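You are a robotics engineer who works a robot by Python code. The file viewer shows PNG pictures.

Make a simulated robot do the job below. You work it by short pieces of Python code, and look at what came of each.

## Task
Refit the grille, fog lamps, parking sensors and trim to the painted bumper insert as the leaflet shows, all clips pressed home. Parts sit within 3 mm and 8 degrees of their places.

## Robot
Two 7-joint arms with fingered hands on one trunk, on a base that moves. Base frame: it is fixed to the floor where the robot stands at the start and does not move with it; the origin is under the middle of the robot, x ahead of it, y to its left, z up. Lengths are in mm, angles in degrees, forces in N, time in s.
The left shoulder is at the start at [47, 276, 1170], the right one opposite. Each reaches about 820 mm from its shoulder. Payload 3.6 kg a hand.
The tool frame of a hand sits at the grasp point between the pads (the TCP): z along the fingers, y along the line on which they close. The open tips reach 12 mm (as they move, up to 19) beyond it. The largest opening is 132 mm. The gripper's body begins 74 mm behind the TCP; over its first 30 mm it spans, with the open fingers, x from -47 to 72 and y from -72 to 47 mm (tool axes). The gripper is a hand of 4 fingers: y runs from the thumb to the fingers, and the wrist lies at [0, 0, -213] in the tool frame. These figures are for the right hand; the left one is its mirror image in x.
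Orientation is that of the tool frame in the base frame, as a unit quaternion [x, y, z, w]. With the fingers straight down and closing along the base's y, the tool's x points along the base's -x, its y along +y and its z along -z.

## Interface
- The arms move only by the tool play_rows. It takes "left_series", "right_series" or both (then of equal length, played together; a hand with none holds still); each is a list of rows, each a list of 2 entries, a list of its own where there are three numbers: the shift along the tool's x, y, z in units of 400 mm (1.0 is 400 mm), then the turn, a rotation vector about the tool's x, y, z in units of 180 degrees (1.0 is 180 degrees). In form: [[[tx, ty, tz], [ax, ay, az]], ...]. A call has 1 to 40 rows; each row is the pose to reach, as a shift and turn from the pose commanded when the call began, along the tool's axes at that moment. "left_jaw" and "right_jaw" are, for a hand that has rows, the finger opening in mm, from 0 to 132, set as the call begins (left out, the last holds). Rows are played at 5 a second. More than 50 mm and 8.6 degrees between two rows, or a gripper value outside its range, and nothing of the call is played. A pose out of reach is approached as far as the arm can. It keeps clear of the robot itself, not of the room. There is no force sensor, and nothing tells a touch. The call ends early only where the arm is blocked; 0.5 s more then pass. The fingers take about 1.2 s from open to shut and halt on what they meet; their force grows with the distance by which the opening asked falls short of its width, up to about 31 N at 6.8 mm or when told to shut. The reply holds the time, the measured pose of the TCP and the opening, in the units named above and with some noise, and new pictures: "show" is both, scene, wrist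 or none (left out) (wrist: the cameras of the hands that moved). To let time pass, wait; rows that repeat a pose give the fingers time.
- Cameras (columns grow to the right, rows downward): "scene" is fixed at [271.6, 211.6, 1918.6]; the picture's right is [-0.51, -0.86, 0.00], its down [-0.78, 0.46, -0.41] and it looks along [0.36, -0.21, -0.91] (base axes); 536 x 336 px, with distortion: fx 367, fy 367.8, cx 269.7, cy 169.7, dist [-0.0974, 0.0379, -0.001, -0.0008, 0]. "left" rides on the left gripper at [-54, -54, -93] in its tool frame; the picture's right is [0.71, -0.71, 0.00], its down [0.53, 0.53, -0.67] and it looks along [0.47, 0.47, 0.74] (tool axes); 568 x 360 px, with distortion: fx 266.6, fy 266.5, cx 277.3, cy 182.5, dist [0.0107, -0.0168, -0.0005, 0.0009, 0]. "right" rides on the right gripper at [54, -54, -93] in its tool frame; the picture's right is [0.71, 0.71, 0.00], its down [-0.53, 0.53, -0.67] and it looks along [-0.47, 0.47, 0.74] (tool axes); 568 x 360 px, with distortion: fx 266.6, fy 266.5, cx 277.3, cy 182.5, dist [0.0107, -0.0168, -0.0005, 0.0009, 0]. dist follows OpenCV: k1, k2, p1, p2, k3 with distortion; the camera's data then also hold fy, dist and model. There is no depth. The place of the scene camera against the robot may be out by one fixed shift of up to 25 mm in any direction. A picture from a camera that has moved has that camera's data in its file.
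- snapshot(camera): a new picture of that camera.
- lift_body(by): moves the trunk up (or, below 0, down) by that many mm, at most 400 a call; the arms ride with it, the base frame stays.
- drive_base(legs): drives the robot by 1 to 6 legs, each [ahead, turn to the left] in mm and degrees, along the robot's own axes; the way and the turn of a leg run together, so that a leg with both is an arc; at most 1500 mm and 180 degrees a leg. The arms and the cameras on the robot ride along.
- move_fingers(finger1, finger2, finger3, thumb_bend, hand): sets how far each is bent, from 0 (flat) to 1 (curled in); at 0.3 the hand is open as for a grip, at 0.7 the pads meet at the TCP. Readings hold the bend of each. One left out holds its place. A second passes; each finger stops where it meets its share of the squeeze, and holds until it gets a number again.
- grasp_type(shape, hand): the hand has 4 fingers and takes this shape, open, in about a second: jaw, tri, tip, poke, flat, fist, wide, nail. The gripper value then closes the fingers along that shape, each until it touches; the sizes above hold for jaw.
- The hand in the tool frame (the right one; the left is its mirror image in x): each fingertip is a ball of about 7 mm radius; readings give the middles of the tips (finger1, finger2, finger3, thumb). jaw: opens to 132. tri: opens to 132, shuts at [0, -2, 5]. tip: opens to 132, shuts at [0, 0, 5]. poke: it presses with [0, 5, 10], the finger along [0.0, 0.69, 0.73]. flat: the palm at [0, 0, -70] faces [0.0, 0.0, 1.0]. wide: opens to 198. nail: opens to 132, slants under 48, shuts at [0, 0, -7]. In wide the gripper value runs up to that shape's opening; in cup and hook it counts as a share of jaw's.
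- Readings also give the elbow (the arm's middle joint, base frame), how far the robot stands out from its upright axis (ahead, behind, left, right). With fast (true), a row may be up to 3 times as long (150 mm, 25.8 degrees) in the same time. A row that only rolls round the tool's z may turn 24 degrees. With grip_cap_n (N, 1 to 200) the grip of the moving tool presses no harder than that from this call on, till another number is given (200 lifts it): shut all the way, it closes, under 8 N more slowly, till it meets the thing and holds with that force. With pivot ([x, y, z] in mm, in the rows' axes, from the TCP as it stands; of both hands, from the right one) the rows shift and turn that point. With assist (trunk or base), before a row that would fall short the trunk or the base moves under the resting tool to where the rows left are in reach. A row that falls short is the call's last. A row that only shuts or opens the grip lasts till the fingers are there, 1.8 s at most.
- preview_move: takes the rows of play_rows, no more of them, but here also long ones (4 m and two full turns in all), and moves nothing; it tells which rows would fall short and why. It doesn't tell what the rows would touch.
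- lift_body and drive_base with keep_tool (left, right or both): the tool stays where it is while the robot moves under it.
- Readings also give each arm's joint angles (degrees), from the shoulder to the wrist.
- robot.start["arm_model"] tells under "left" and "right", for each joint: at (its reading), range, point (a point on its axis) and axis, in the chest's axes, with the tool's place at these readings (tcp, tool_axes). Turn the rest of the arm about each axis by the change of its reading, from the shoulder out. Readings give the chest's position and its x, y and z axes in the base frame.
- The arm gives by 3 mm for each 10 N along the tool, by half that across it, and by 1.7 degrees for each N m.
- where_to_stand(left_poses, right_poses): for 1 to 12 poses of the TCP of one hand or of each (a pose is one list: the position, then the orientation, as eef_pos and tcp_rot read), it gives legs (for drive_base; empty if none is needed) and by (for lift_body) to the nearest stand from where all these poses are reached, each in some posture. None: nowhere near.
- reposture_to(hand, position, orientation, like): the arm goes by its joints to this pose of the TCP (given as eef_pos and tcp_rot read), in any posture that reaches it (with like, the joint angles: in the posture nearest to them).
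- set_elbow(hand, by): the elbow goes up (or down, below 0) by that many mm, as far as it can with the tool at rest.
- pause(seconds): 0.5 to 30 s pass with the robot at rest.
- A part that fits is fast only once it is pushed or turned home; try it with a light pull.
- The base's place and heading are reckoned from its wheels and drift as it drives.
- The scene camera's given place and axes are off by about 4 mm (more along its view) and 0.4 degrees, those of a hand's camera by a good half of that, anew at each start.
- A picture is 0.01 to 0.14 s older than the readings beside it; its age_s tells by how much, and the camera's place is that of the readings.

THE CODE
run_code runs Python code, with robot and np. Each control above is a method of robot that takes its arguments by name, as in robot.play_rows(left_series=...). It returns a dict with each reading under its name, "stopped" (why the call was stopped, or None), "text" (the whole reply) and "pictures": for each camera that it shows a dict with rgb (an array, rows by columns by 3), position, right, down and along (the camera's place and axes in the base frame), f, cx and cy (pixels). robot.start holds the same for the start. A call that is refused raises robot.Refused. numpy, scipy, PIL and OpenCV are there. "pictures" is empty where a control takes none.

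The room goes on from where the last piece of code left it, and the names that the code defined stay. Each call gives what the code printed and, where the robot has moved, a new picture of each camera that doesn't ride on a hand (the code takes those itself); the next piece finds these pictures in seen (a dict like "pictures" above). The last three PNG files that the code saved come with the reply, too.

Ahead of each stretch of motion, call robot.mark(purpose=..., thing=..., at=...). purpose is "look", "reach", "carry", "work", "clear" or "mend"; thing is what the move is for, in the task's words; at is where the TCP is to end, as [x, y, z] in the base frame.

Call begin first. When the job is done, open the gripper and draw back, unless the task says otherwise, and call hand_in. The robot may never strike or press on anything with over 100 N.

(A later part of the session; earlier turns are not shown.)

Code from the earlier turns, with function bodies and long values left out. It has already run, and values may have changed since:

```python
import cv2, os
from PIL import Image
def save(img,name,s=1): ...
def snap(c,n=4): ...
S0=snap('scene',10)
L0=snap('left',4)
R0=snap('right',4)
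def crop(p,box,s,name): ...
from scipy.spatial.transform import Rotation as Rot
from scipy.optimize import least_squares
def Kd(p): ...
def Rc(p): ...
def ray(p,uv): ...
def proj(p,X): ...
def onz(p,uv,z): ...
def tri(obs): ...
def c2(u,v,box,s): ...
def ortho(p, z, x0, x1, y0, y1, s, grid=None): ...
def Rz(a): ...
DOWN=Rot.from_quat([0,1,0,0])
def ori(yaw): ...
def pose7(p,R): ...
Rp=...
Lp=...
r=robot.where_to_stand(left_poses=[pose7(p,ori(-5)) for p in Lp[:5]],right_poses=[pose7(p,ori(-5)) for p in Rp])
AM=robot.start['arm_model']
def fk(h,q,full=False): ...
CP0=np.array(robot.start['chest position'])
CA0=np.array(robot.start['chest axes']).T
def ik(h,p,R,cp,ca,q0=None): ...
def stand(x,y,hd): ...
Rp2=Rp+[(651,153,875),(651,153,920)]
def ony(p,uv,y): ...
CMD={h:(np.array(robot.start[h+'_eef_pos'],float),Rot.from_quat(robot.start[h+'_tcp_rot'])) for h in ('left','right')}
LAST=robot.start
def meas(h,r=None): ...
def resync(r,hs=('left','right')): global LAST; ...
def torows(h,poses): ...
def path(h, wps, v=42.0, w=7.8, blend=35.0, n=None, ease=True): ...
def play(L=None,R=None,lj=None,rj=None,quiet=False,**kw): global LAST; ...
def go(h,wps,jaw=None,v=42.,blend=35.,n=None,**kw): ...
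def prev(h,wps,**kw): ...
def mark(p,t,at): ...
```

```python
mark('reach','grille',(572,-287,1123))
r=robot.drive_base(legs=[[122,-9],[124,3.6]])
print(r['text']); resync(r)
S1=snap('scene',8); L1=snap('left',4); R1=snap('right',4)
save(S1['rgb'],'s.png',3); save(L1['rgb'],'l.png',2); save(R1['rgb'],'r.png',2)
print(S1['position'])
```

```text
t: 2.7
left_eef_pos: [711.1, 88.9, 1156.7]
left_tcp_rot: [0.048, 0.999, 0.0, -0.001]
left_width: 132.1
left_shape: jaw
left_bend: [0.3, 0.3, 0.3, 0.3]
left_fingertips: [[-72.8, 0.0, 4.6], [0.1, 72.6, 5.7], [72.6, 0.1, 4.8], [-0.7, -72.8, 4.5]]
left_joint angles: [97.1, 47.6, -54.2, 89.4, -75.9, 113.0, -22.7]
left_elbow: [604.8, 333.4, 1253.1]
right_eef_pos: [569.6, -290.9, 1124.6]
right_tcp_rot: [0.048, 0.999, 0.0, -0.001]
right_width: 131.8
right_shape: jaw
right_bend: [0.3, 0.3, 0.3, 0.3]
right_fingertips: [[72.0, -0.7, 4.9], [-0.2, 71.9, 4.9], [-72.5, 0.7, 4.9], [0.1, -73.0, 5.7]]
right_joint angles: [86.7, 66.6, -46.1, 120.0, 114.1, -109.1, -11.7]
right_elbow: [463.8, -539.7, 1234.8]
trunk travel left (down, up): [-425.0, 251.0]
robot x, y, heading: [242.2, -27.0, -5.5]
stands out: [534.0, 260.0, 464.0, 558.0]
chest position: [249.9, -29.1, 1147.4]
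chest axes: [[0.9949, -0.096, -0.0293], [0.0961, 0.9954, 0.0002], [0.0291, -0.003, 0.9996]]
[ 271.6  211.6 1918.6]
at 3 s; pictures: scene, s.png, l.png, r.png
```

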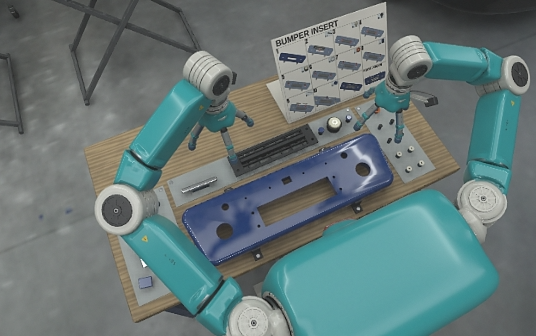

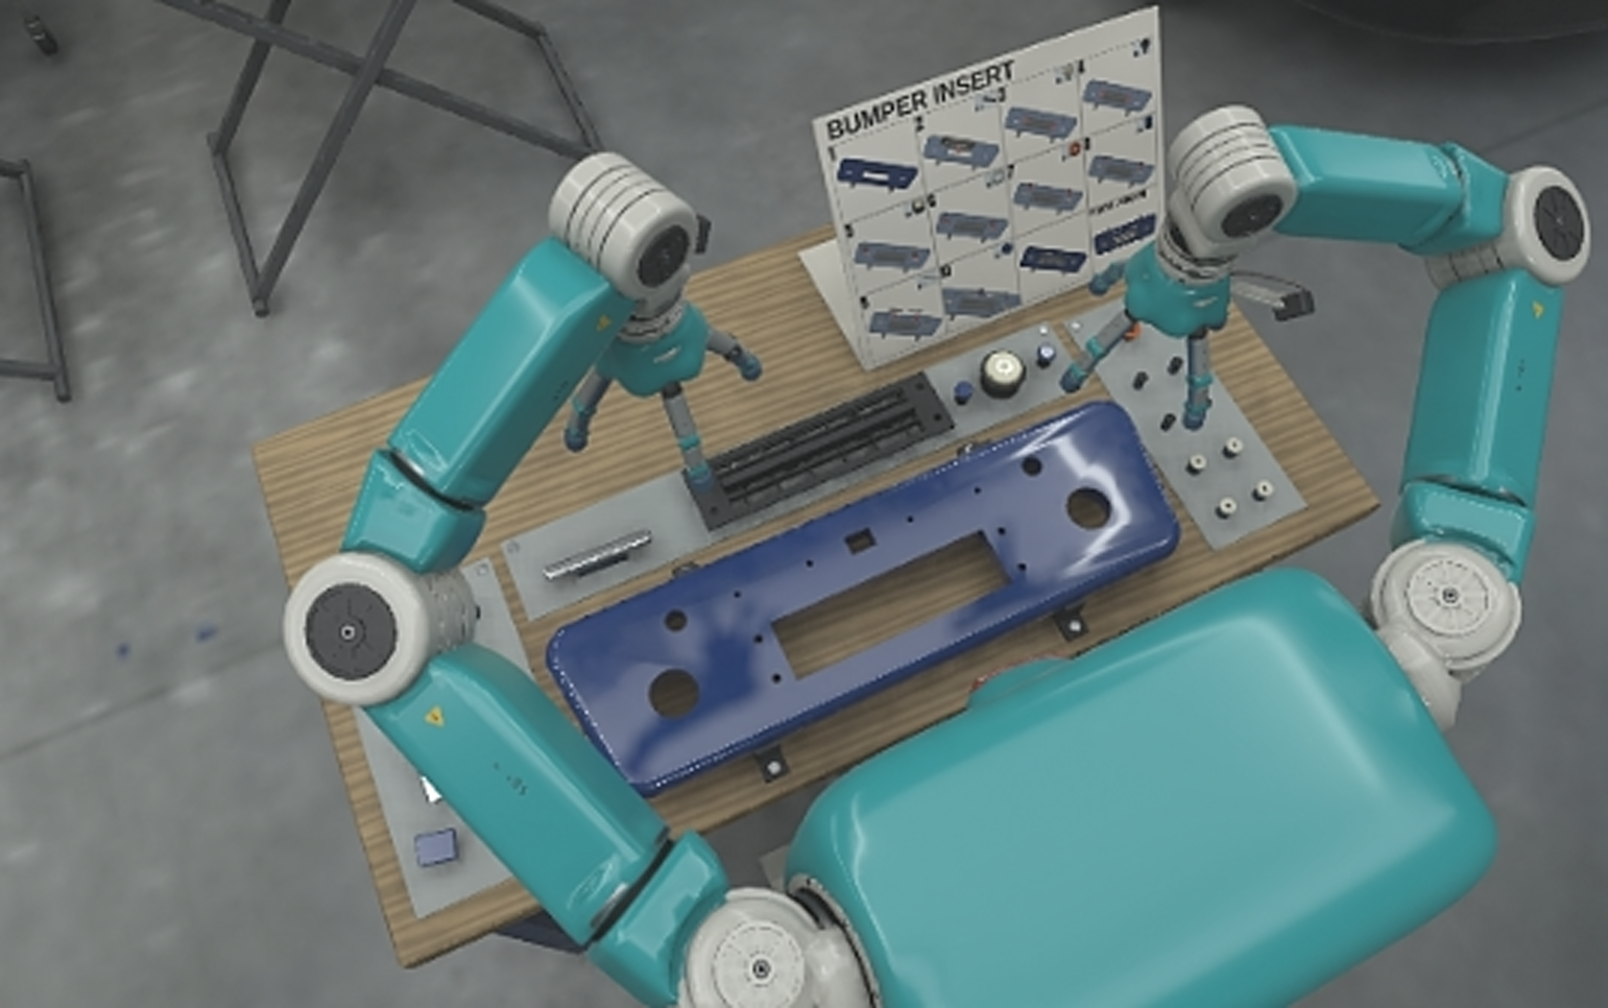

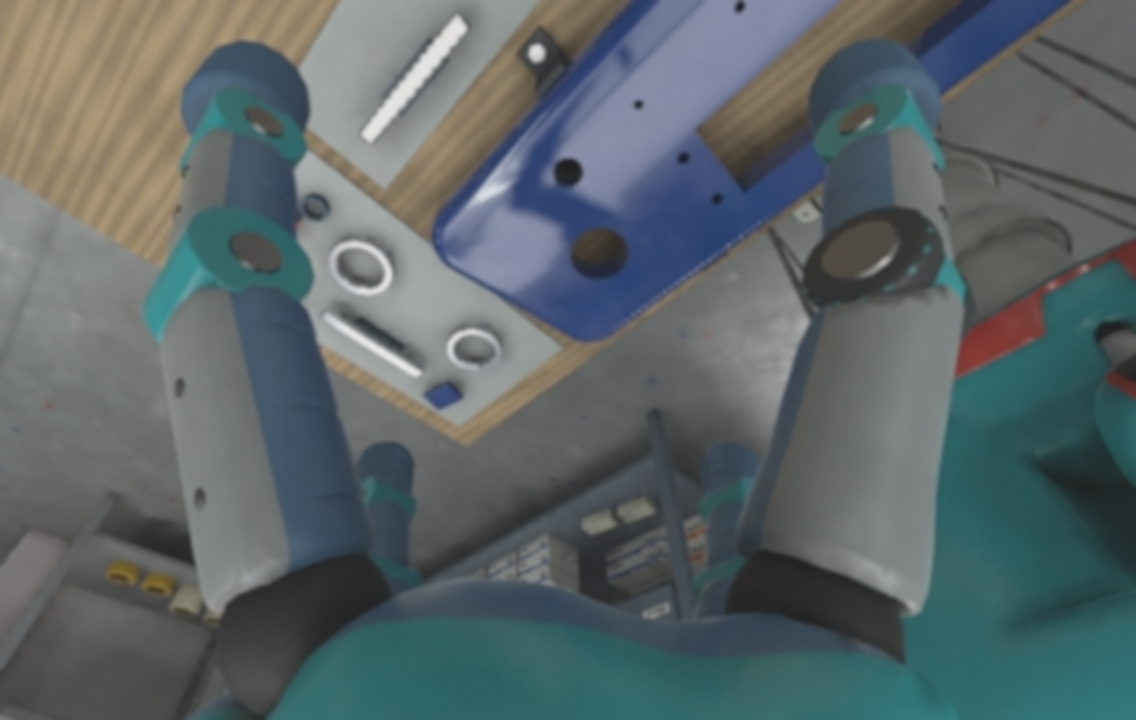

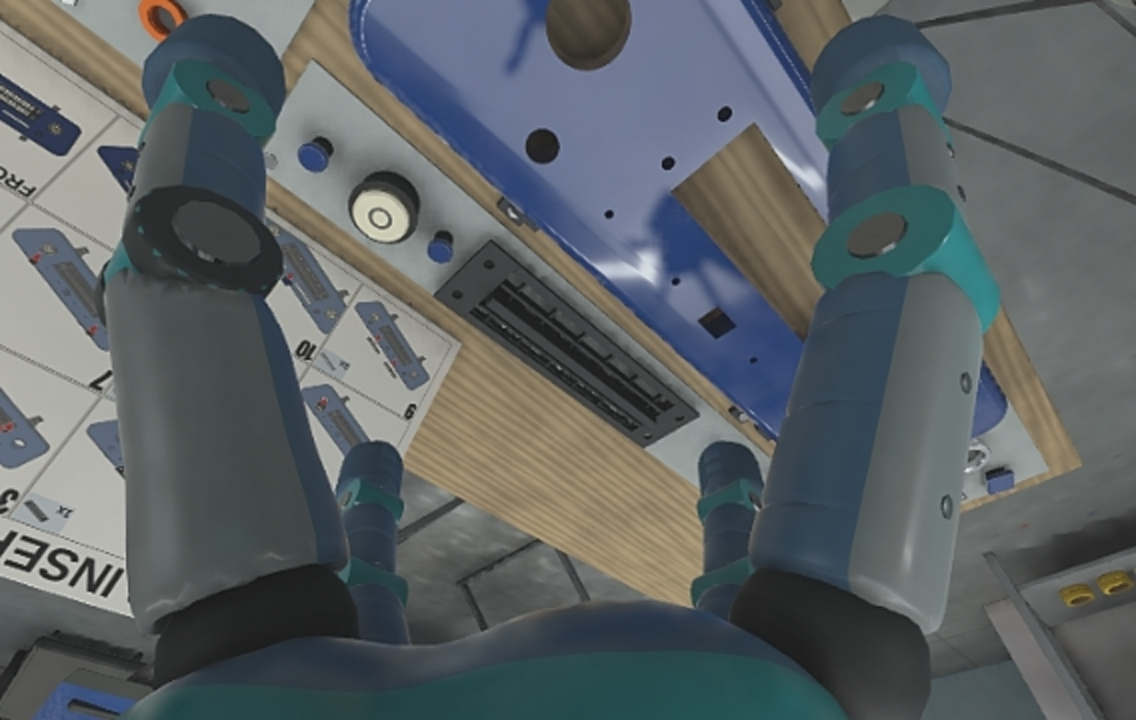

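```python
HD=-5.5
def tilt(yaw,pitch,az):
    # tool pointing down, yawed; then leaned by pitch so that the fingers point toward azimuth az
    ax=np.array([np.sin(np.radians(az)),-np.cos(np.radians(az)),0])
    return Rot.from_rotvec(ax*np.radians(pitch))*ori(yaw)
Rl=tilt(HD-45,15,HD); print(Rl.apply([0,0,1]),Rl.apply([-.47,.47,.74]))
tp=np.array([669,-395,1119])-Rl.apply([54,-54,-93]); print(tp)
prev('right',[(tp,Rl)])
mark('look','leaflet',tp)
r=robot.grasp_type(shape='wide',hand='right'); LAST=r; print(r['right_fingertips'],r['right_bend'])
go('right',[(tp,Rl)])
R2=snap('right',8)
save(np.ascontiguousarray(R2['rgb'][::-1,::-1]),'r.png',3)
```

```text
[ 0.3 -0.  -1. ] [ 0.8 -0.1 -0.5]
[ 766.4 -404.4 1048.9]
every row is in reach
right fingertips at the last pose, as now bent (base frame): [[722.0, -350.0, 1031.0], [820.0, -359.0, 1058.0], [810.0, -460.0, 1058.0], [712.0, -452.0, 1031.0]]
[[102.2, 0.8, -16.6], [0.1, 102.4, -15.4], [-104.1, 0.2, -16.9], [-0.1, -104.0, -17.2]] [0.0, 0.0, 0.0, 0.02]
right t 6.3 at [ 765.  -405.9 1049.6] err [-1.4 -1.5  0.7] rot [-0.3 -0.   0.2] w 195.5 q [ 81.  67. -61.  91.  86. -89.  -4.]
at 6 s; pictures: scene, r.png
```

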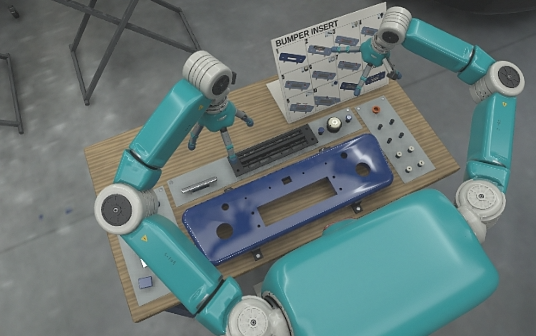

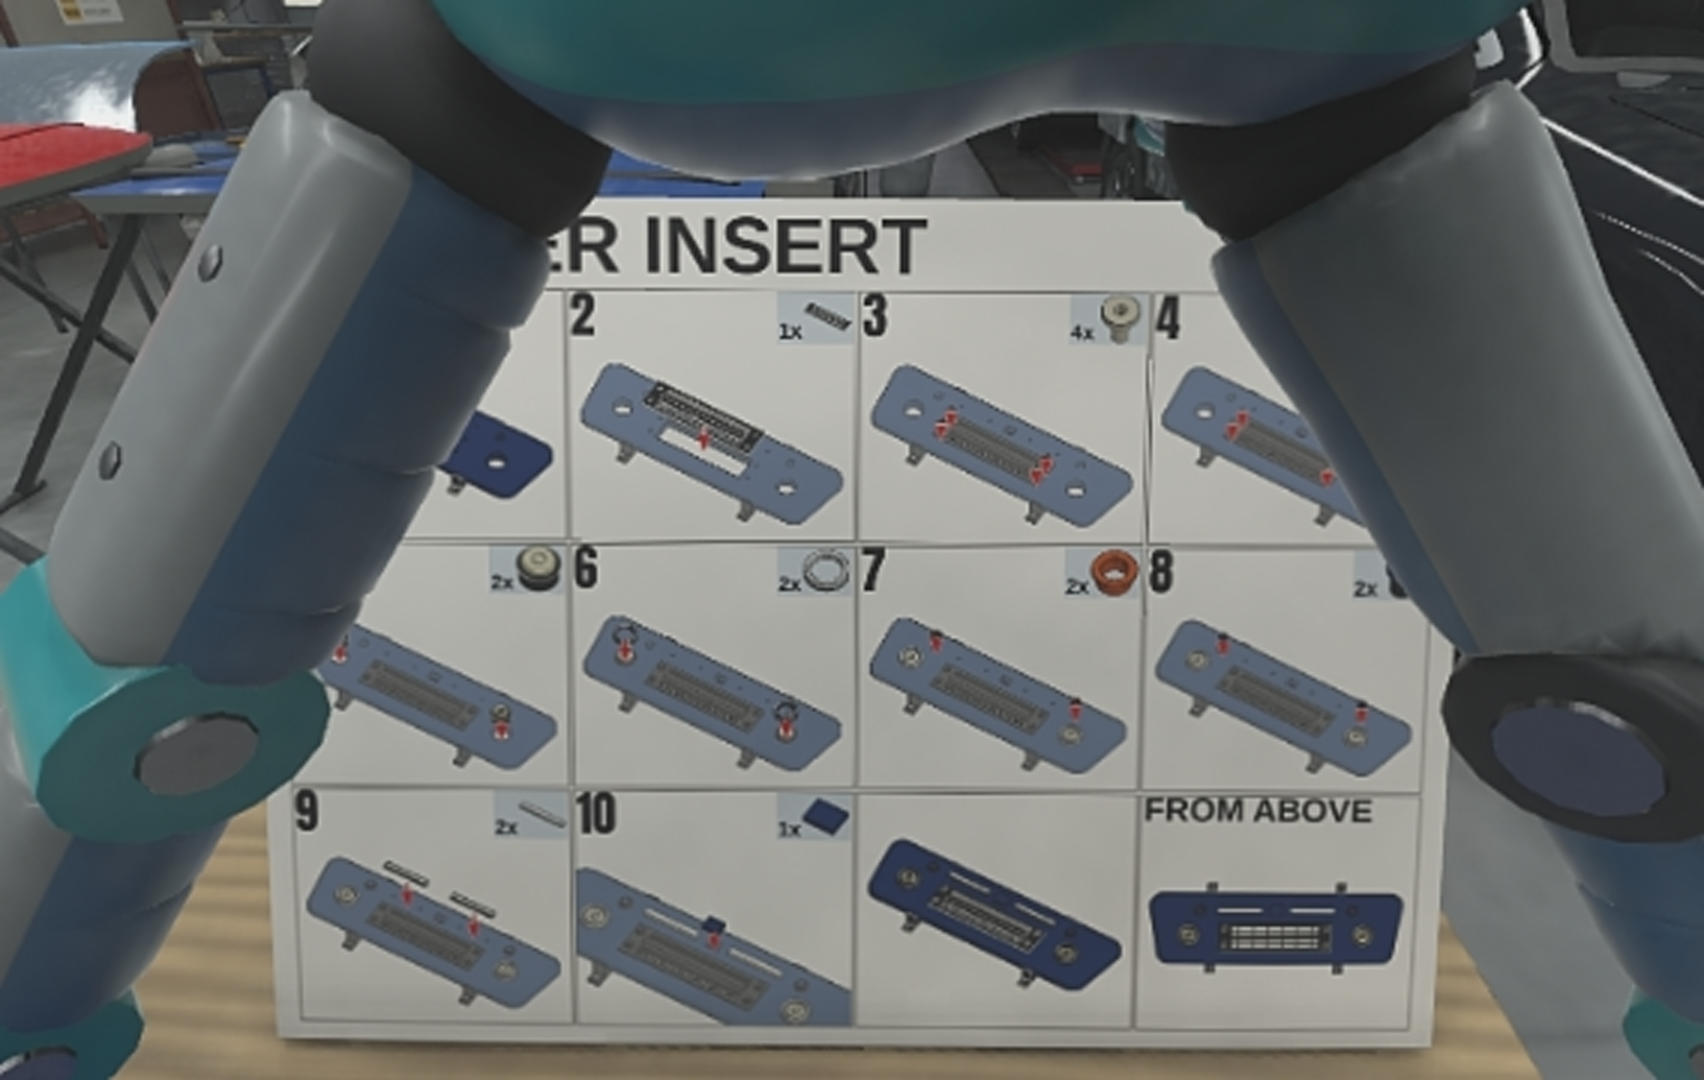

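```python
F={'rgb':np.ascontiguousarray(R2['rgb'][::-1,::-1])}
crop(F,(185,92,390,265),7,'a.png')
crop(F,(280,255,480,350),8,'b.png')
crop(R1,(160,60,380,240),7,'c.png')
```

```text
at 6 s; pictures: a.png, b.png, c.png
```

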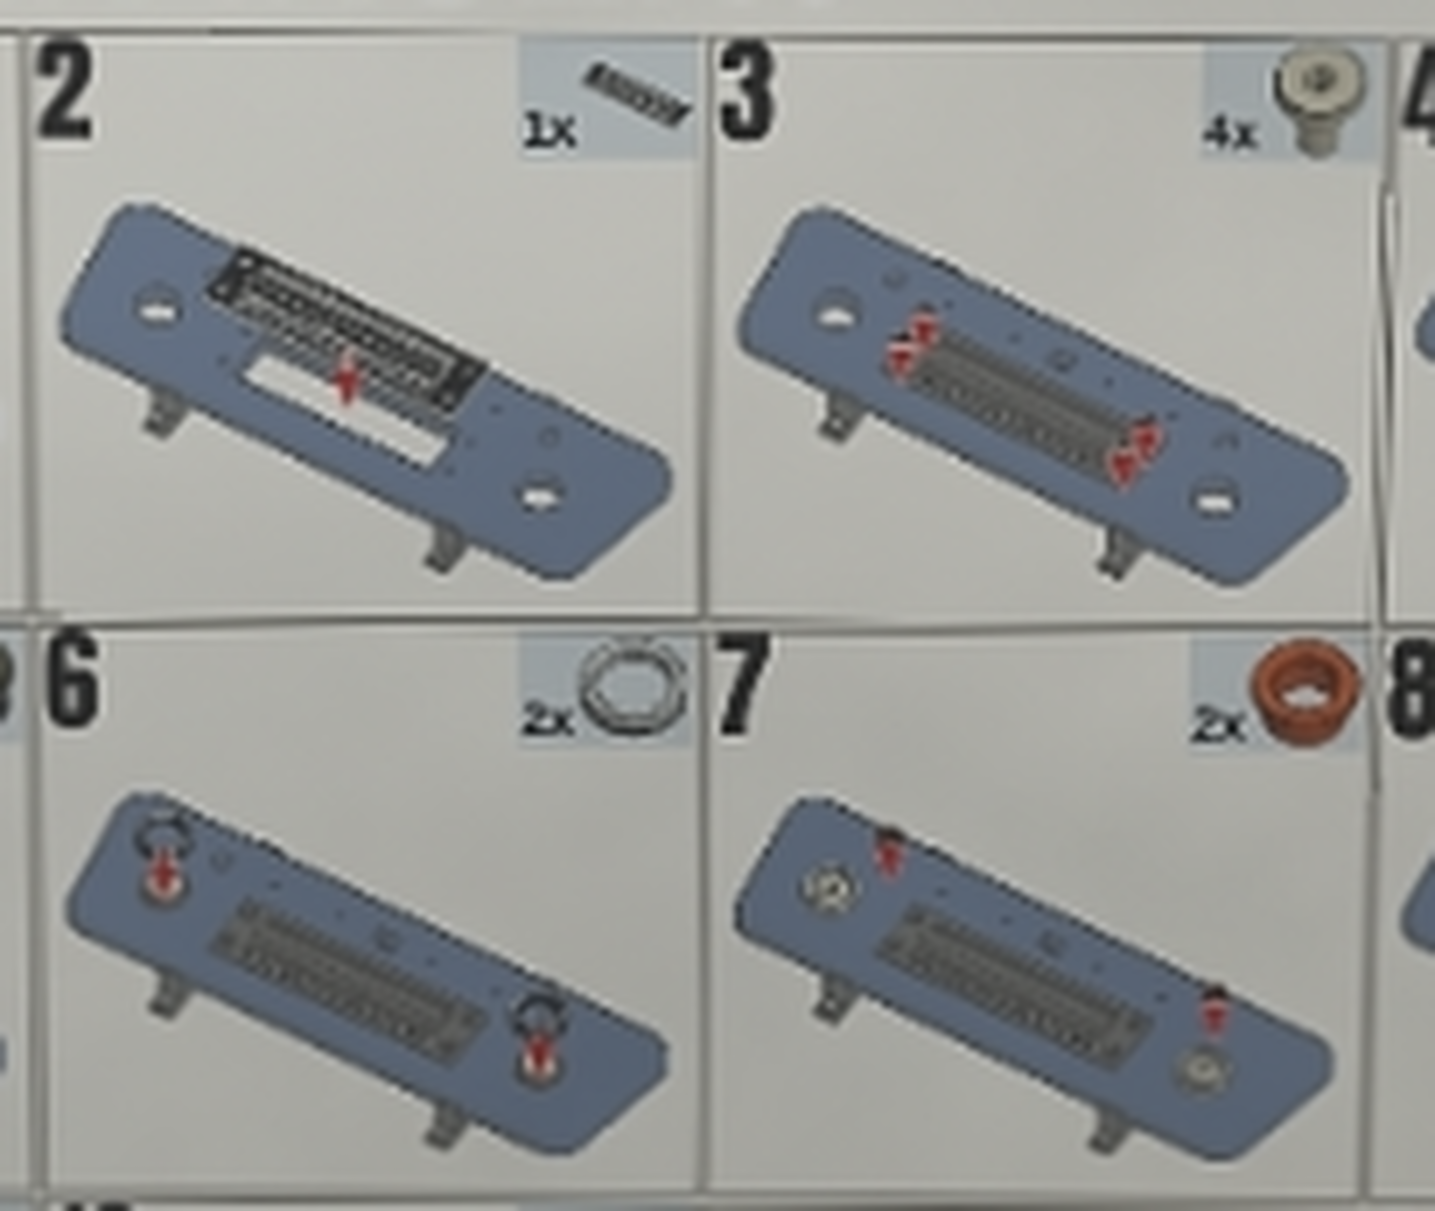

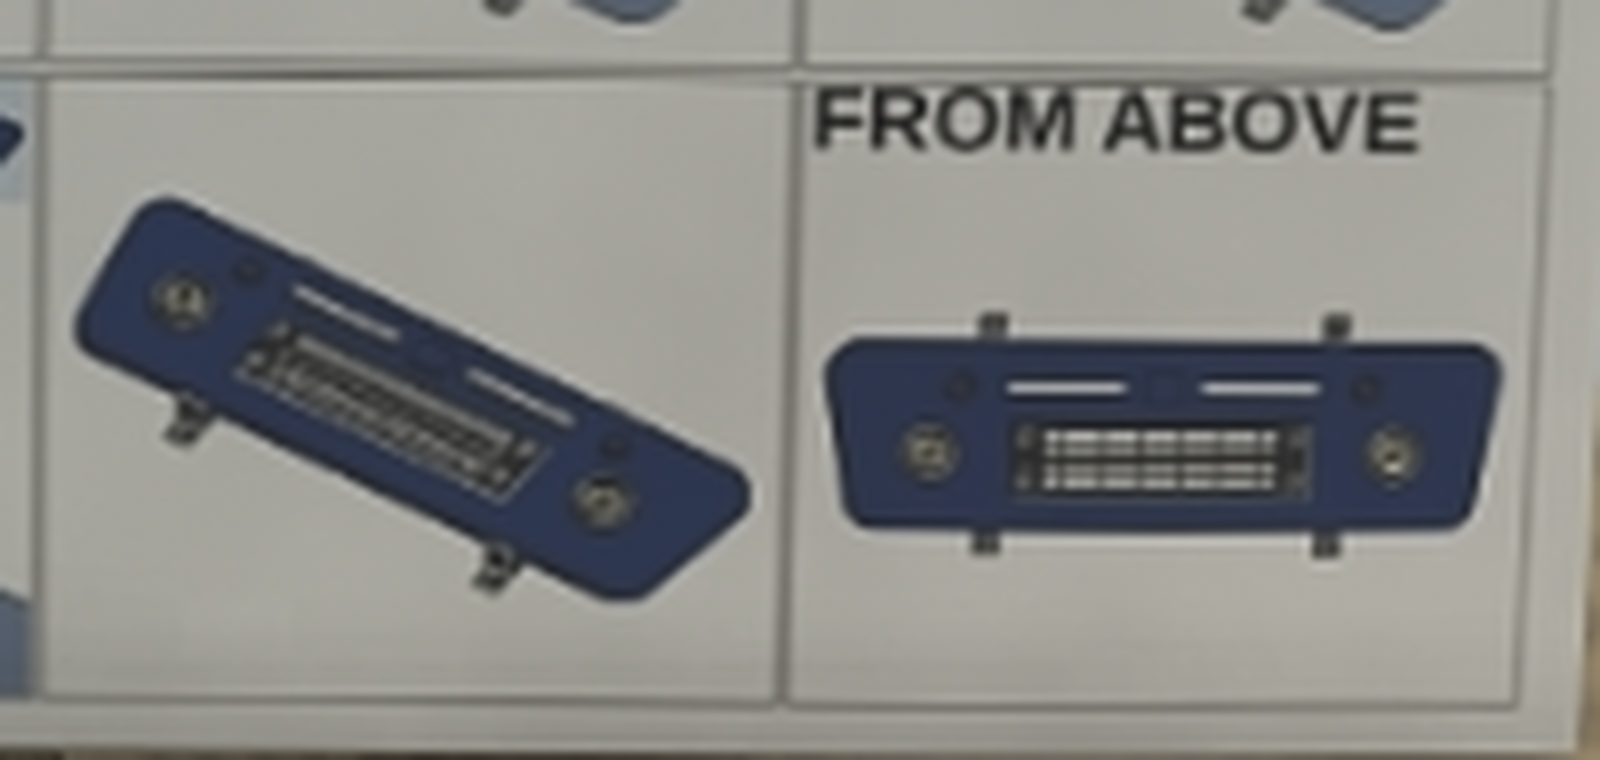

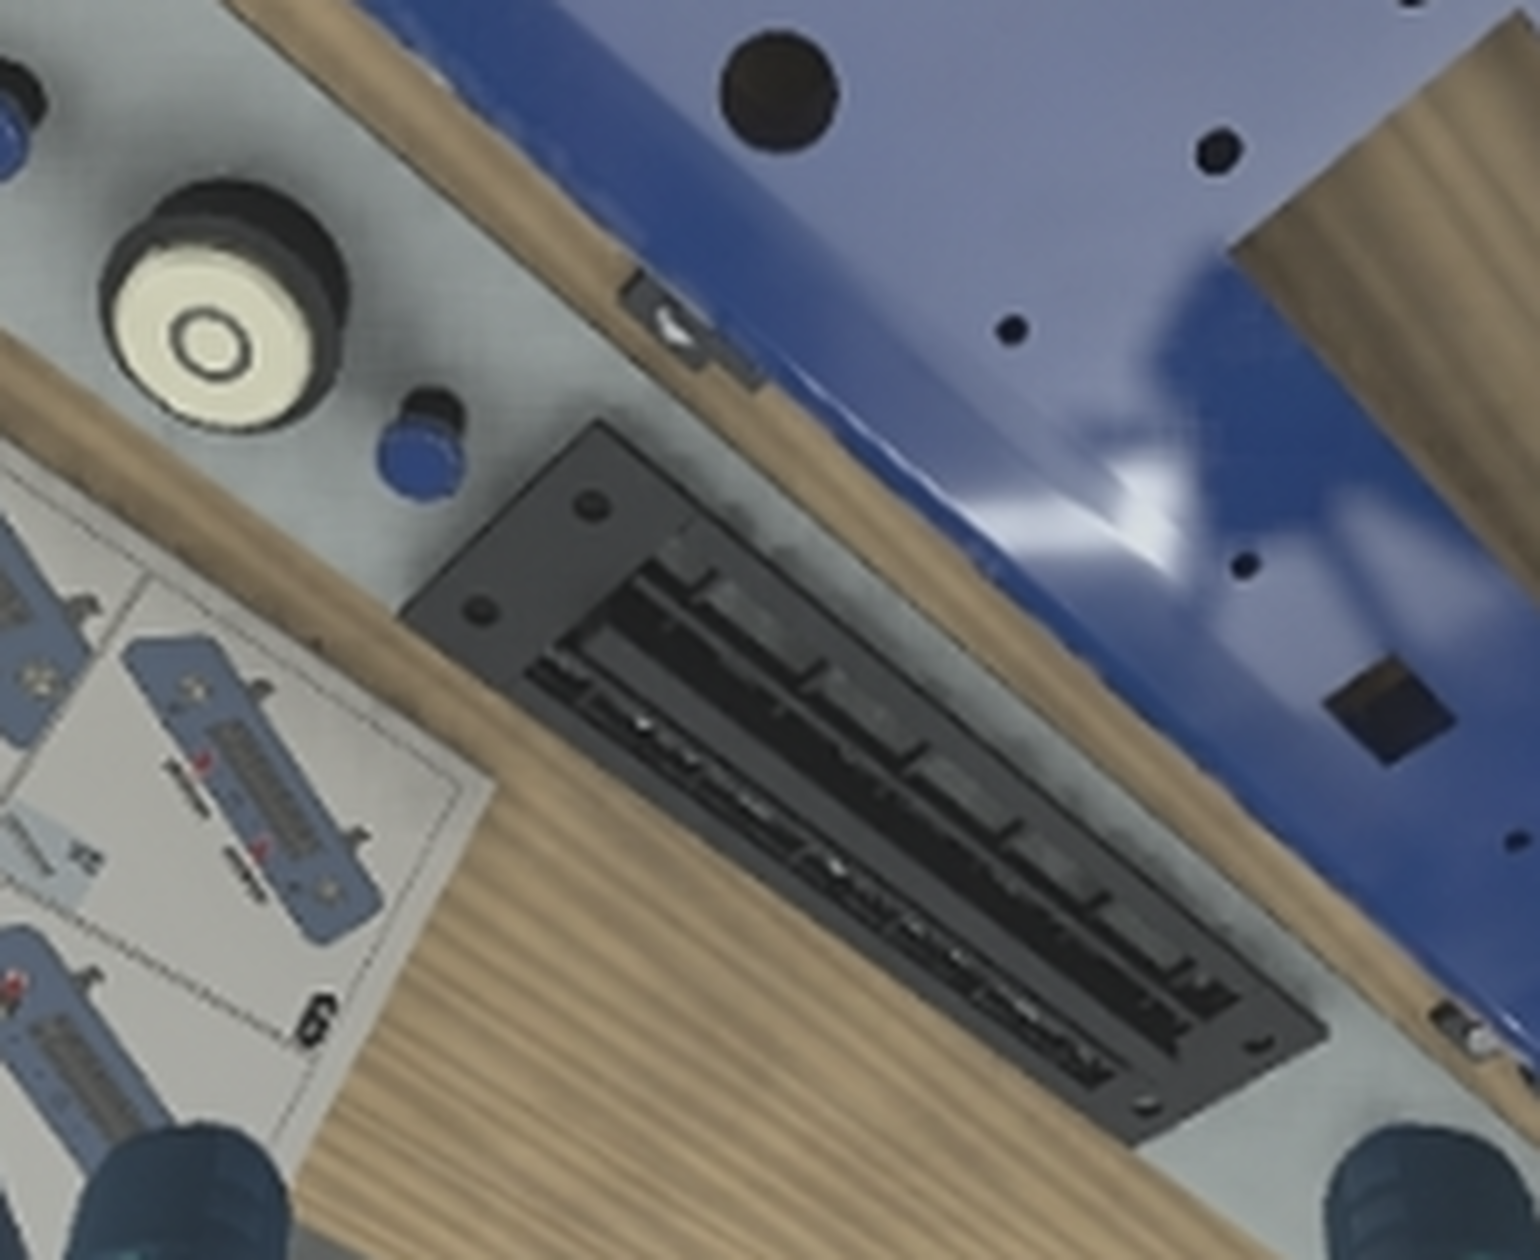

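```python
Rg=ori(HD+45)
wr=[((735,-150,965),Rg)]
wl=[((700,300,1020),ori(HD+90))]
prev('right',wr); prev('left',wl)
mark('reach','grille',wr[0][0])
pr=path('right',wr); pl=path('left',wl)
n=max(len(pr),len(pl))
play(L=path('left',wl,n=n),R=path('right',wr,n=n))
R3=snap('right',8); L3=snap('left',8)
save(R3['rgb'],'r.png',3); save(L3['rgb'],'l.png',3)
```

```text
every row is in reach
right fingertips at the last pose, as now bent (base frame): [[653.0, -217.0, 983.0], [667.0, -70.0, 983.0], [814.0, -84.0, 984.0], [800.0, -232.0, 985.0]]
every row is in reach
left fingertips at the last pose, as now bent (base frame): [[705.0, 372.0, 1016.0], [626.0, 307.0, 1016.0], [691.0, 227.0, 1016.0], [771.0, 292.0, 1016.0]]
left t 9.5 at [ 698.9  301.2 1019.3] err [-1.1  1.2 -0.7] rot [ 0.  0. -0.] w 132.1 q [ 83.  85. -73. 110. -77.  88.  43.]
right t 9.5 at [ 733.  -149.5  966.1] err [-2.   0.5  1.1] rot [-0.1 -0.1  0.3] w 195.7 q [ 86.  31. -68.  81.  88. -94. -69.]
at 10 s; pictures: scene, r.png, l.png
```

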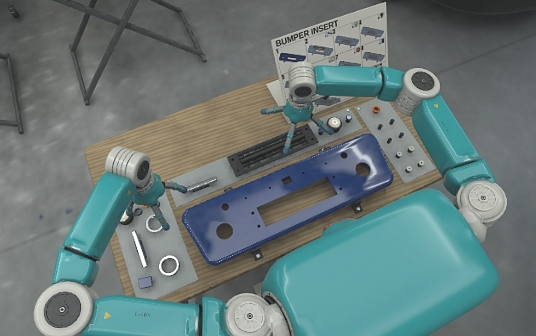

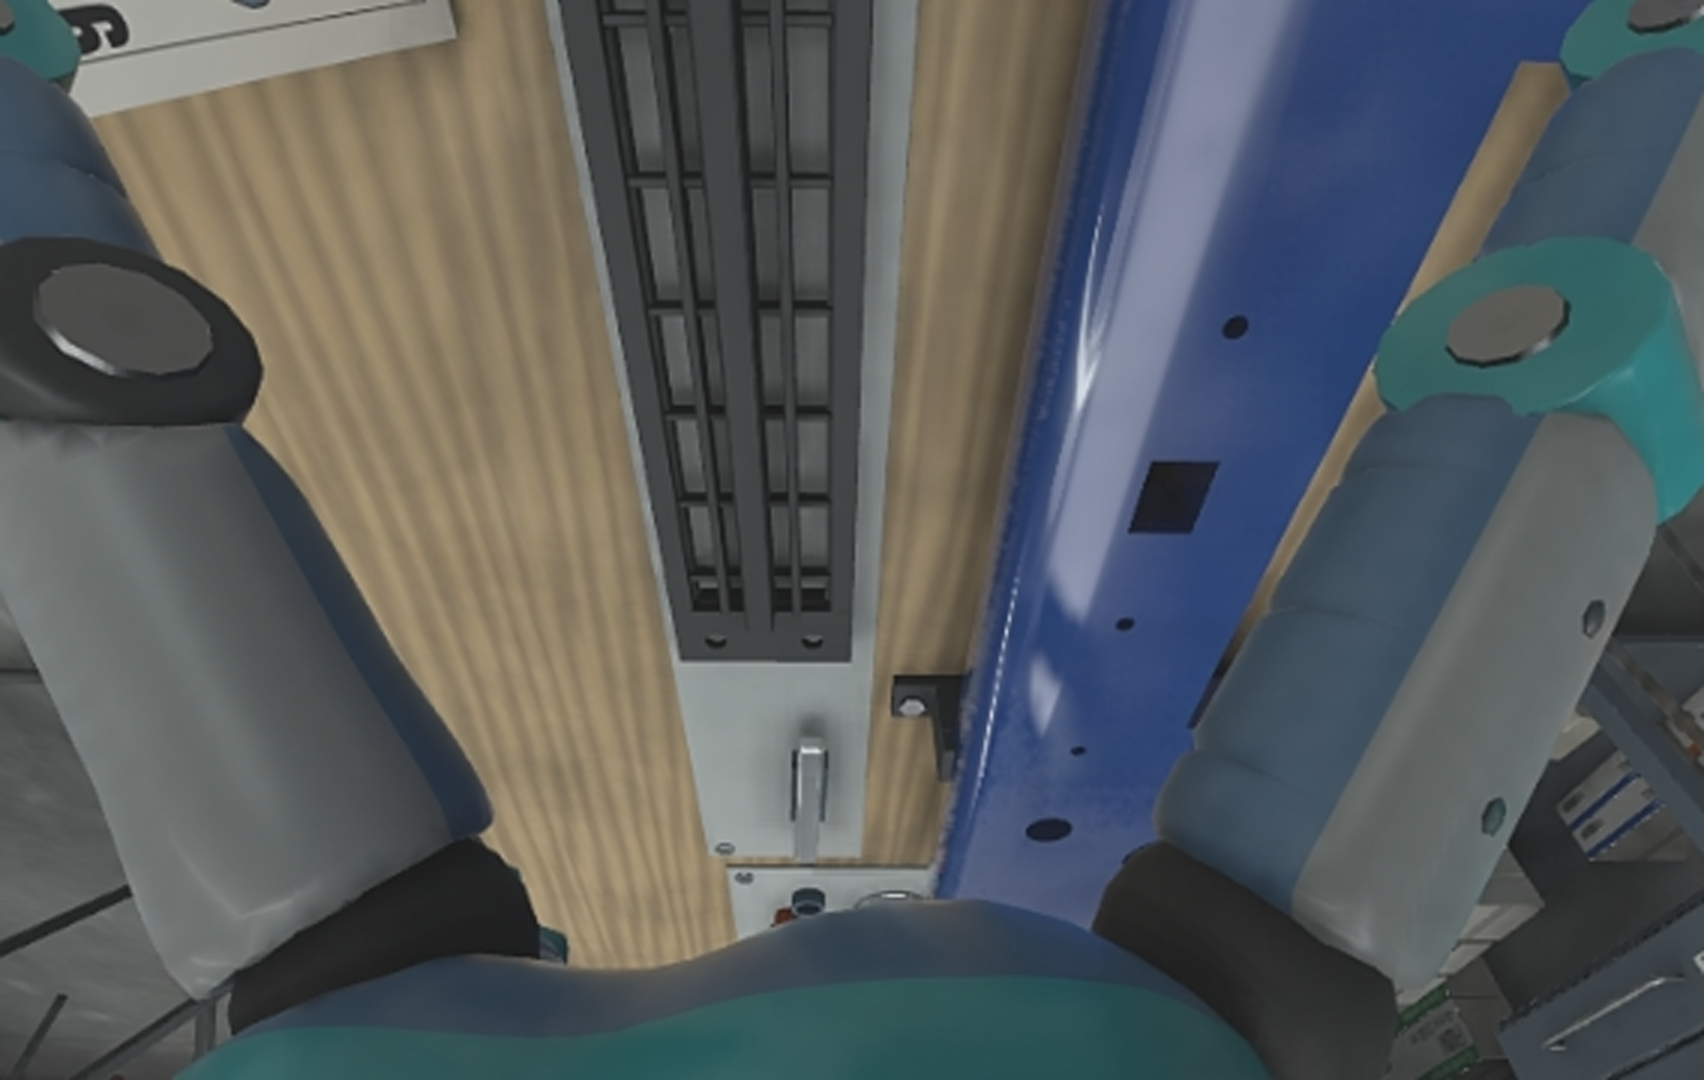

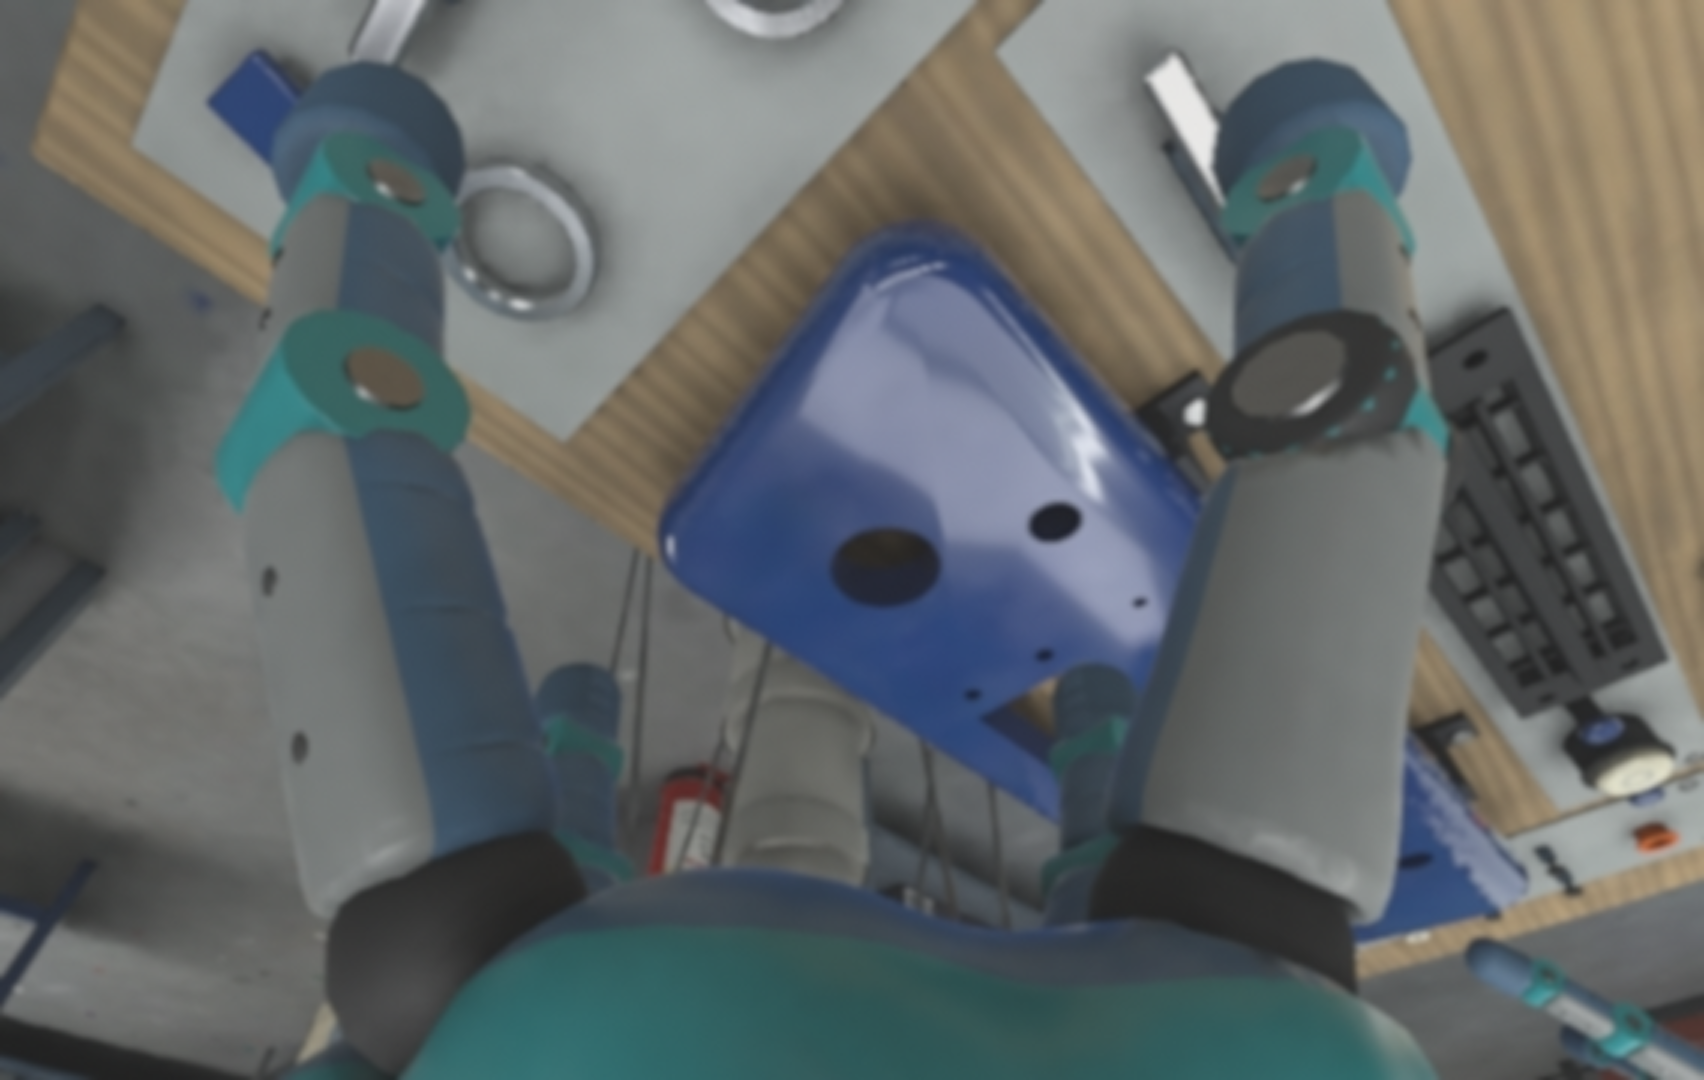

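```python
for i in range(3):
    r=robot.snapshot(camera='right'); p=r['pictures']['right']; print(list(r.keys()),p['position'],np.round(p['along'],4).tolist())
def hole_px(p,X,rad,dbg=None):
    # returns the pixel of the hole's middle, from its rim in a top-down patch
    s=6 if rad<8 else 3; m=rad*1.3+9
    X=np.array(X,float)
    for it in range(2):
        im=ortho(p,X[2],X[0]-m,X[0]+m,X[1]-m,X[1]+m,s); B=cv2.GaussianBlur(im[...,2].astype(np.float32),(0,0),1.0)
        yy,xx=np.mgrid[:B.shape[0],:B.shape[1]]; c=m*s
        if it==0:
            k=cv2.GaussianBlur(B,(0,0),rad*s*.6); k[np.hypot(xx-c,yy-c)>8*s]=999
            iy,ix=np.unravel_index(k.argmin(),k.shape)
            if rad<8: X=X+[(c-iy)/s,(c-ix)/s,0]
            continue
        rr=np.hypot(xx-c,yy-c)/s
        out=np.median(B[(rr>rad+4)&(rr<rad+7)]); ins=np.percentile(B[rr<rad*.8],10 if rad<8 else 80)
        mk=(B<(out+ins)/2).astype(np.uint8)
        n,lb=cv2.connectedComponents(mk); l=lb[int(c),int(c)]
        if l==0 or out-ins<15: return None
        mk=lb==l
        if mk[0].any() or mk[-1].any() or mk[:,0].any() or mk[:,-1].any(): return None
        cy,cx=yy[mk].mean(),xx[mk].mean(); d=2*np.sqrt(mk.sum()/np.pi)/s
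        Xn=X+[(c-cy)/s,(c-cx)/s,0]
    if abs(d-2*rad)>max(3.5,.2*rad): return None
    return proj(p,Xn),Xn,d
TA=np.radians(-5.4); EX=np.array([np.cos(TA),np.sin(TA),0]); EY=np.array([-np.sin(TA),np.cos(TA),0]); EZ=np.array([0,0,1.])
O=np.array([557,-67.,862])
print([onz(S1,np.array(uv)/3,862) for uv in [(673,694),(676,620),(758,638),(777,678),(737,595),(809,563)]])
HN={'lampR':((538.8,-288.4),23),'sensR':((611,-265),11.5),'rRF':((565.4,-193.3),4.2),'rRN':((522,-189),4.2),'tR2':((618,-198.4),3),'tR1':((626.8,-119),3)}
for nm,uv,rad in [('lampL',(673,694),23),('sensL',(676,620),11.5),('rLF',(758,638),4.2),('rLN',(777,678),4.2),('tL2',(737,595),3),('tL1',(809,563),3)]:
    HN[nm]=(tuple(onz(S1,np.array(uv)/3,862)[:2]),rad)
V={'S1':S1,'R0':R0,'R1':R1,'R3':R3,'L1':L1,'L3':L3}
OBS=[]
for vn,p in V.items():
    for nm,(xy,rad) in HN.items():
        X=np.r_[xy,862]; uv=proj(p,X)
        if not(3<uv[0]<p['rgb'].shape[1]-3 and 3<uv[1]<p['rgb'].shape[0]-3): continue
        o=hole_px(p,X,rad)
        if o: OBS.append((vn,nm,o[0])); print(vn,nm,o[0],o[1],round(o[2],1))
```

```text
['stopped', 'text', 'taken', 'pictures'] [ 725.9 -225.7 1058.6] [0.0626, 0.6652, -0.744]
['stopped', 'text', 'taken', 'pictures'] [ 725.9 -225.7 1058.6] [0.0626, 0.6652, -0.744]
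['stopped', 'text', 'taken', 'pictures'] [ 725.9 -225.7 1058.6] [0.0626, 0.6652, -0.744]
[array([582.8, 184.2, 862. ]), array([649.1, 146. , 862. ]), array([590.7,  83.7, 862. ]), array([545.2,  87.8, 862. ]), array([641.5,  79.7, 862. ]), array([634.5,  -1.3, 862. ])]
S1 lampR [362.4 168.9] [ 539.8 -288.7  862. ] 48.8
S1 sensR [343.5 154.8] [ 611.8 -265.   862. ] 23.1
S1 rRF [333.4 176.6] [ 565.1 -193.2  862. ] 7.5
S1 rRN [340.2 188.6] [ 520.8 -188.5  862. ] 7.7
S1 tR2 [325.3 163. ] [ 617.3 -197.6  862. ] 6.1
S1 tR1 [302.9 172.6] [ 625.2 -117.6  862. ] 5.8
S1 lampL [224.3 230.7] [584.5 183.5 862. ] 48.7
S1 sensL [224.7 206.4] [650.9 147.1 862. ] 22.4
S1 rLF [252.3 212.5] [591.7  84.3 862. ] 7.8
S1 rLN [258.4 225.6] [547.2  88.6 862. ] 7.7
S1 tL2 [245.2 197.7] [643.9  79.9 862. ] 5.9
S1 tL1 [269.4 187.3] [636.1  -1.1 862. ] 6.3
R0 lampR [152.9 106. ] [ 542.7 -288.   862. ] 48.0
R0 rRF [198.9 154.5] [ 568.  -193.8  862. ] 8.2
R0 rRN [217.1 140.1] [ 524.5 -189.4  862. ] 8.6
R0 tR2 [179.3 170.2] [ 619.6 -199.   862. ] 6.2
R0 tR1 [214.3 195.6] [ 627.3 -120.   862. ] 5.3
R0 lampL [328.5 251.3] [588.6 175.4 862. ] 48.4
R0 rLF [298.3 234.4] [595.3  78.4 862. ] 8.2
R0 rLN [315.2 226.3] [551.7  83.  862. ] 7.8
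R0 tL2 [279.8 243.3] [646.5  73.4 862. ] 6.7
R0 tL1 [255.9 226.1] [639.   -5.2 862. ] 6.1
R1 sensR [270.7  72.9] [ 613.2 -266.4  862. ] 22.3
R1 rRF [333.6  81.3] [ 568.6 -195.   862. ] 8.6
R1 rRN [361.9  56.6] [ 525.1 -190.8  862. ] 8.7
R1 tR2 [304.1 106.7] [ 619.9 -200.3  862. ] 6.0
R1 tR1 [337.4 140.3] [ 627.7 -121.5  862. ] 6.2
R1 tL1 [376.3 179.7] [639.3  -6.8 862. ] 6.3
R3 tR1 [411.4 108.7] [ 629.5 -118.3  862. ] 6.4
R3 tL2 [359.  249.9] [649.2  75.1 862. ] 6.0
R3 tL1 [374.6 207.6] [641.2  -3.8 862. ] 6.3
L1 lampL [299.1 126.7] [588.4 180.8 862. ] 47.2
L1 sensL [283.3  86.3] [652.3 145.9 862. ] 22.6
L1 rLF [341.3  78.7] [594.5  84.  862. ] 7.8
L1 rLN [358.1  99. ] [551.1  88.5 862. ] 7.7
L1 tL2 [318.8  51.9] [645.6  79.1 862. ] 5.4
L3 lampL [294.6 189.2] [590.9 181.  862. ] 47.3
L3 sensL [351.1 173.8] [654.2 144.8 862. ] 23.7
L3 rLF [347.7 218. ] [596.9  84.1 862. ] 8.2
L3 rLN [323.7 231.2] [553.8  88.6 862. ] 8.1
L3 tL2 [379.5 200.4] [647.9  79.1 862. ] 5.9
at 10 s; pictures: none, as the robot has not moved
```

```python
CAMT={'right':(np.array([54,-54,-93.]),),'left':(np.array([-54,-54,-93.]),)}
def cam_in_tool(h,p,r):
    pos,Rm=meas(h,r); return Rm.inv().apply(p['position']-pos),Rc(p)@Rm.as_matrix()
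np.set_printoptions(precision=3)
for h,p in (('right',R3),('left',L3)):
    print(cam_in_tool(h,p,LAST))
np.set_printoptions(precision=1)
def sphere_outline(p,C,rad,n=60):
    d=C-p['position']; D=np.linalg.norm(d); d/=D
    a=np.cross(d,[0.3,0.2,1]); a/=np.linalg.norm(a); b=np.cross(d,a)
    t=np.linspace(0,2*np.pi,n)[:,None]; rr=rad*np.sqrt(1-(rad/D)**2)
    return proj(p,C-d*rad*rad/D+rr*(np.cos(t)*a+np.sin(t)*b))
def view(p,box,s,lines=(),pts=(),name=None,gain=1.,gam=1.):
    x0,y0,x1,y1=[int(v) for v in box]
    pad=cv2.copyMakeBorder(p['rgb'],200,200,200,200,cv2.BORDER_CONSTANT)
    im=cv2.resize(pad[y0+200:y1+200,x0+200:x1+200],None,fx=s,fy=s,interpolation=cv2.INTER_CUBIC)
    if gain!=1 or gam!=1: im=np.clip(255*(im/255.*gain)**gam,0,255).astype(np.uint8)
    cols=[(255,255,0),(255,60,60),(0,255,0),(0,255,255),(255,0,255)]
    for i,l in enumerate(lines):
        col=cols[0]
        if isinstance(l,tuple): l,ci=l; col=cols[ci]
        q=((np.array(l)-[x0,y0]+.5)*s-.5)
        cv2.polylines(im,[np.round(q*16).astype(np.int32)],False,col,1,cv2.LINE_AA,4)
    for uv in pts:
        q=np.round((np.array(uv)-[x0,y0]+.5)*s-.5).astype(int); cv2.drawMarker(im,(int(q[0]),int(q[1])),(255,0,0),0,9,1)
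    if name: Image.fromarray(im).save(name)
    return im
NOMT=np.array([[72.6,0,4.9],[0,72.6,4.9],[-72.6,0,4.9],[0,-72.6,4.9]])
rows=[]
for h,p in (('right',R1),('left',L3)):
    ct,cR=cam_in_tool(h,R3 if h=='right' else L3,LAST)
    pt=dict(p); pt['position']=ct; pt['right'],pt['down'],pt['along']=cR
    ims=[]
    for C in NOMT:
        c=proj(pt,C); ims.append(view(pt,(round(c[0])-45,round(c[1])-45,round(c[0])+45,round(c[1])+45),4,[sphere_outline(pt,C,7)],[c]))
    rows.append(np.hstack(ims))
save(np.vstack(rows),'a.png')
```

```text
(array([ 54.092, -54.263, -92.426]), array([[ 0.706,  0.709, -0.002],
       [-0.528,  0.524, -0.669],
       [-0.473,  0.473,  0.743]]))
(array([-53.421, -55.925, -93.9  ]), array([[ 0.707, -0.707,  0.   ],
       [ 0.526,  0.526, -0.668],
       [ 0.472,  0.473,  0.744]]))
at 10 s; pictures: a.png
```

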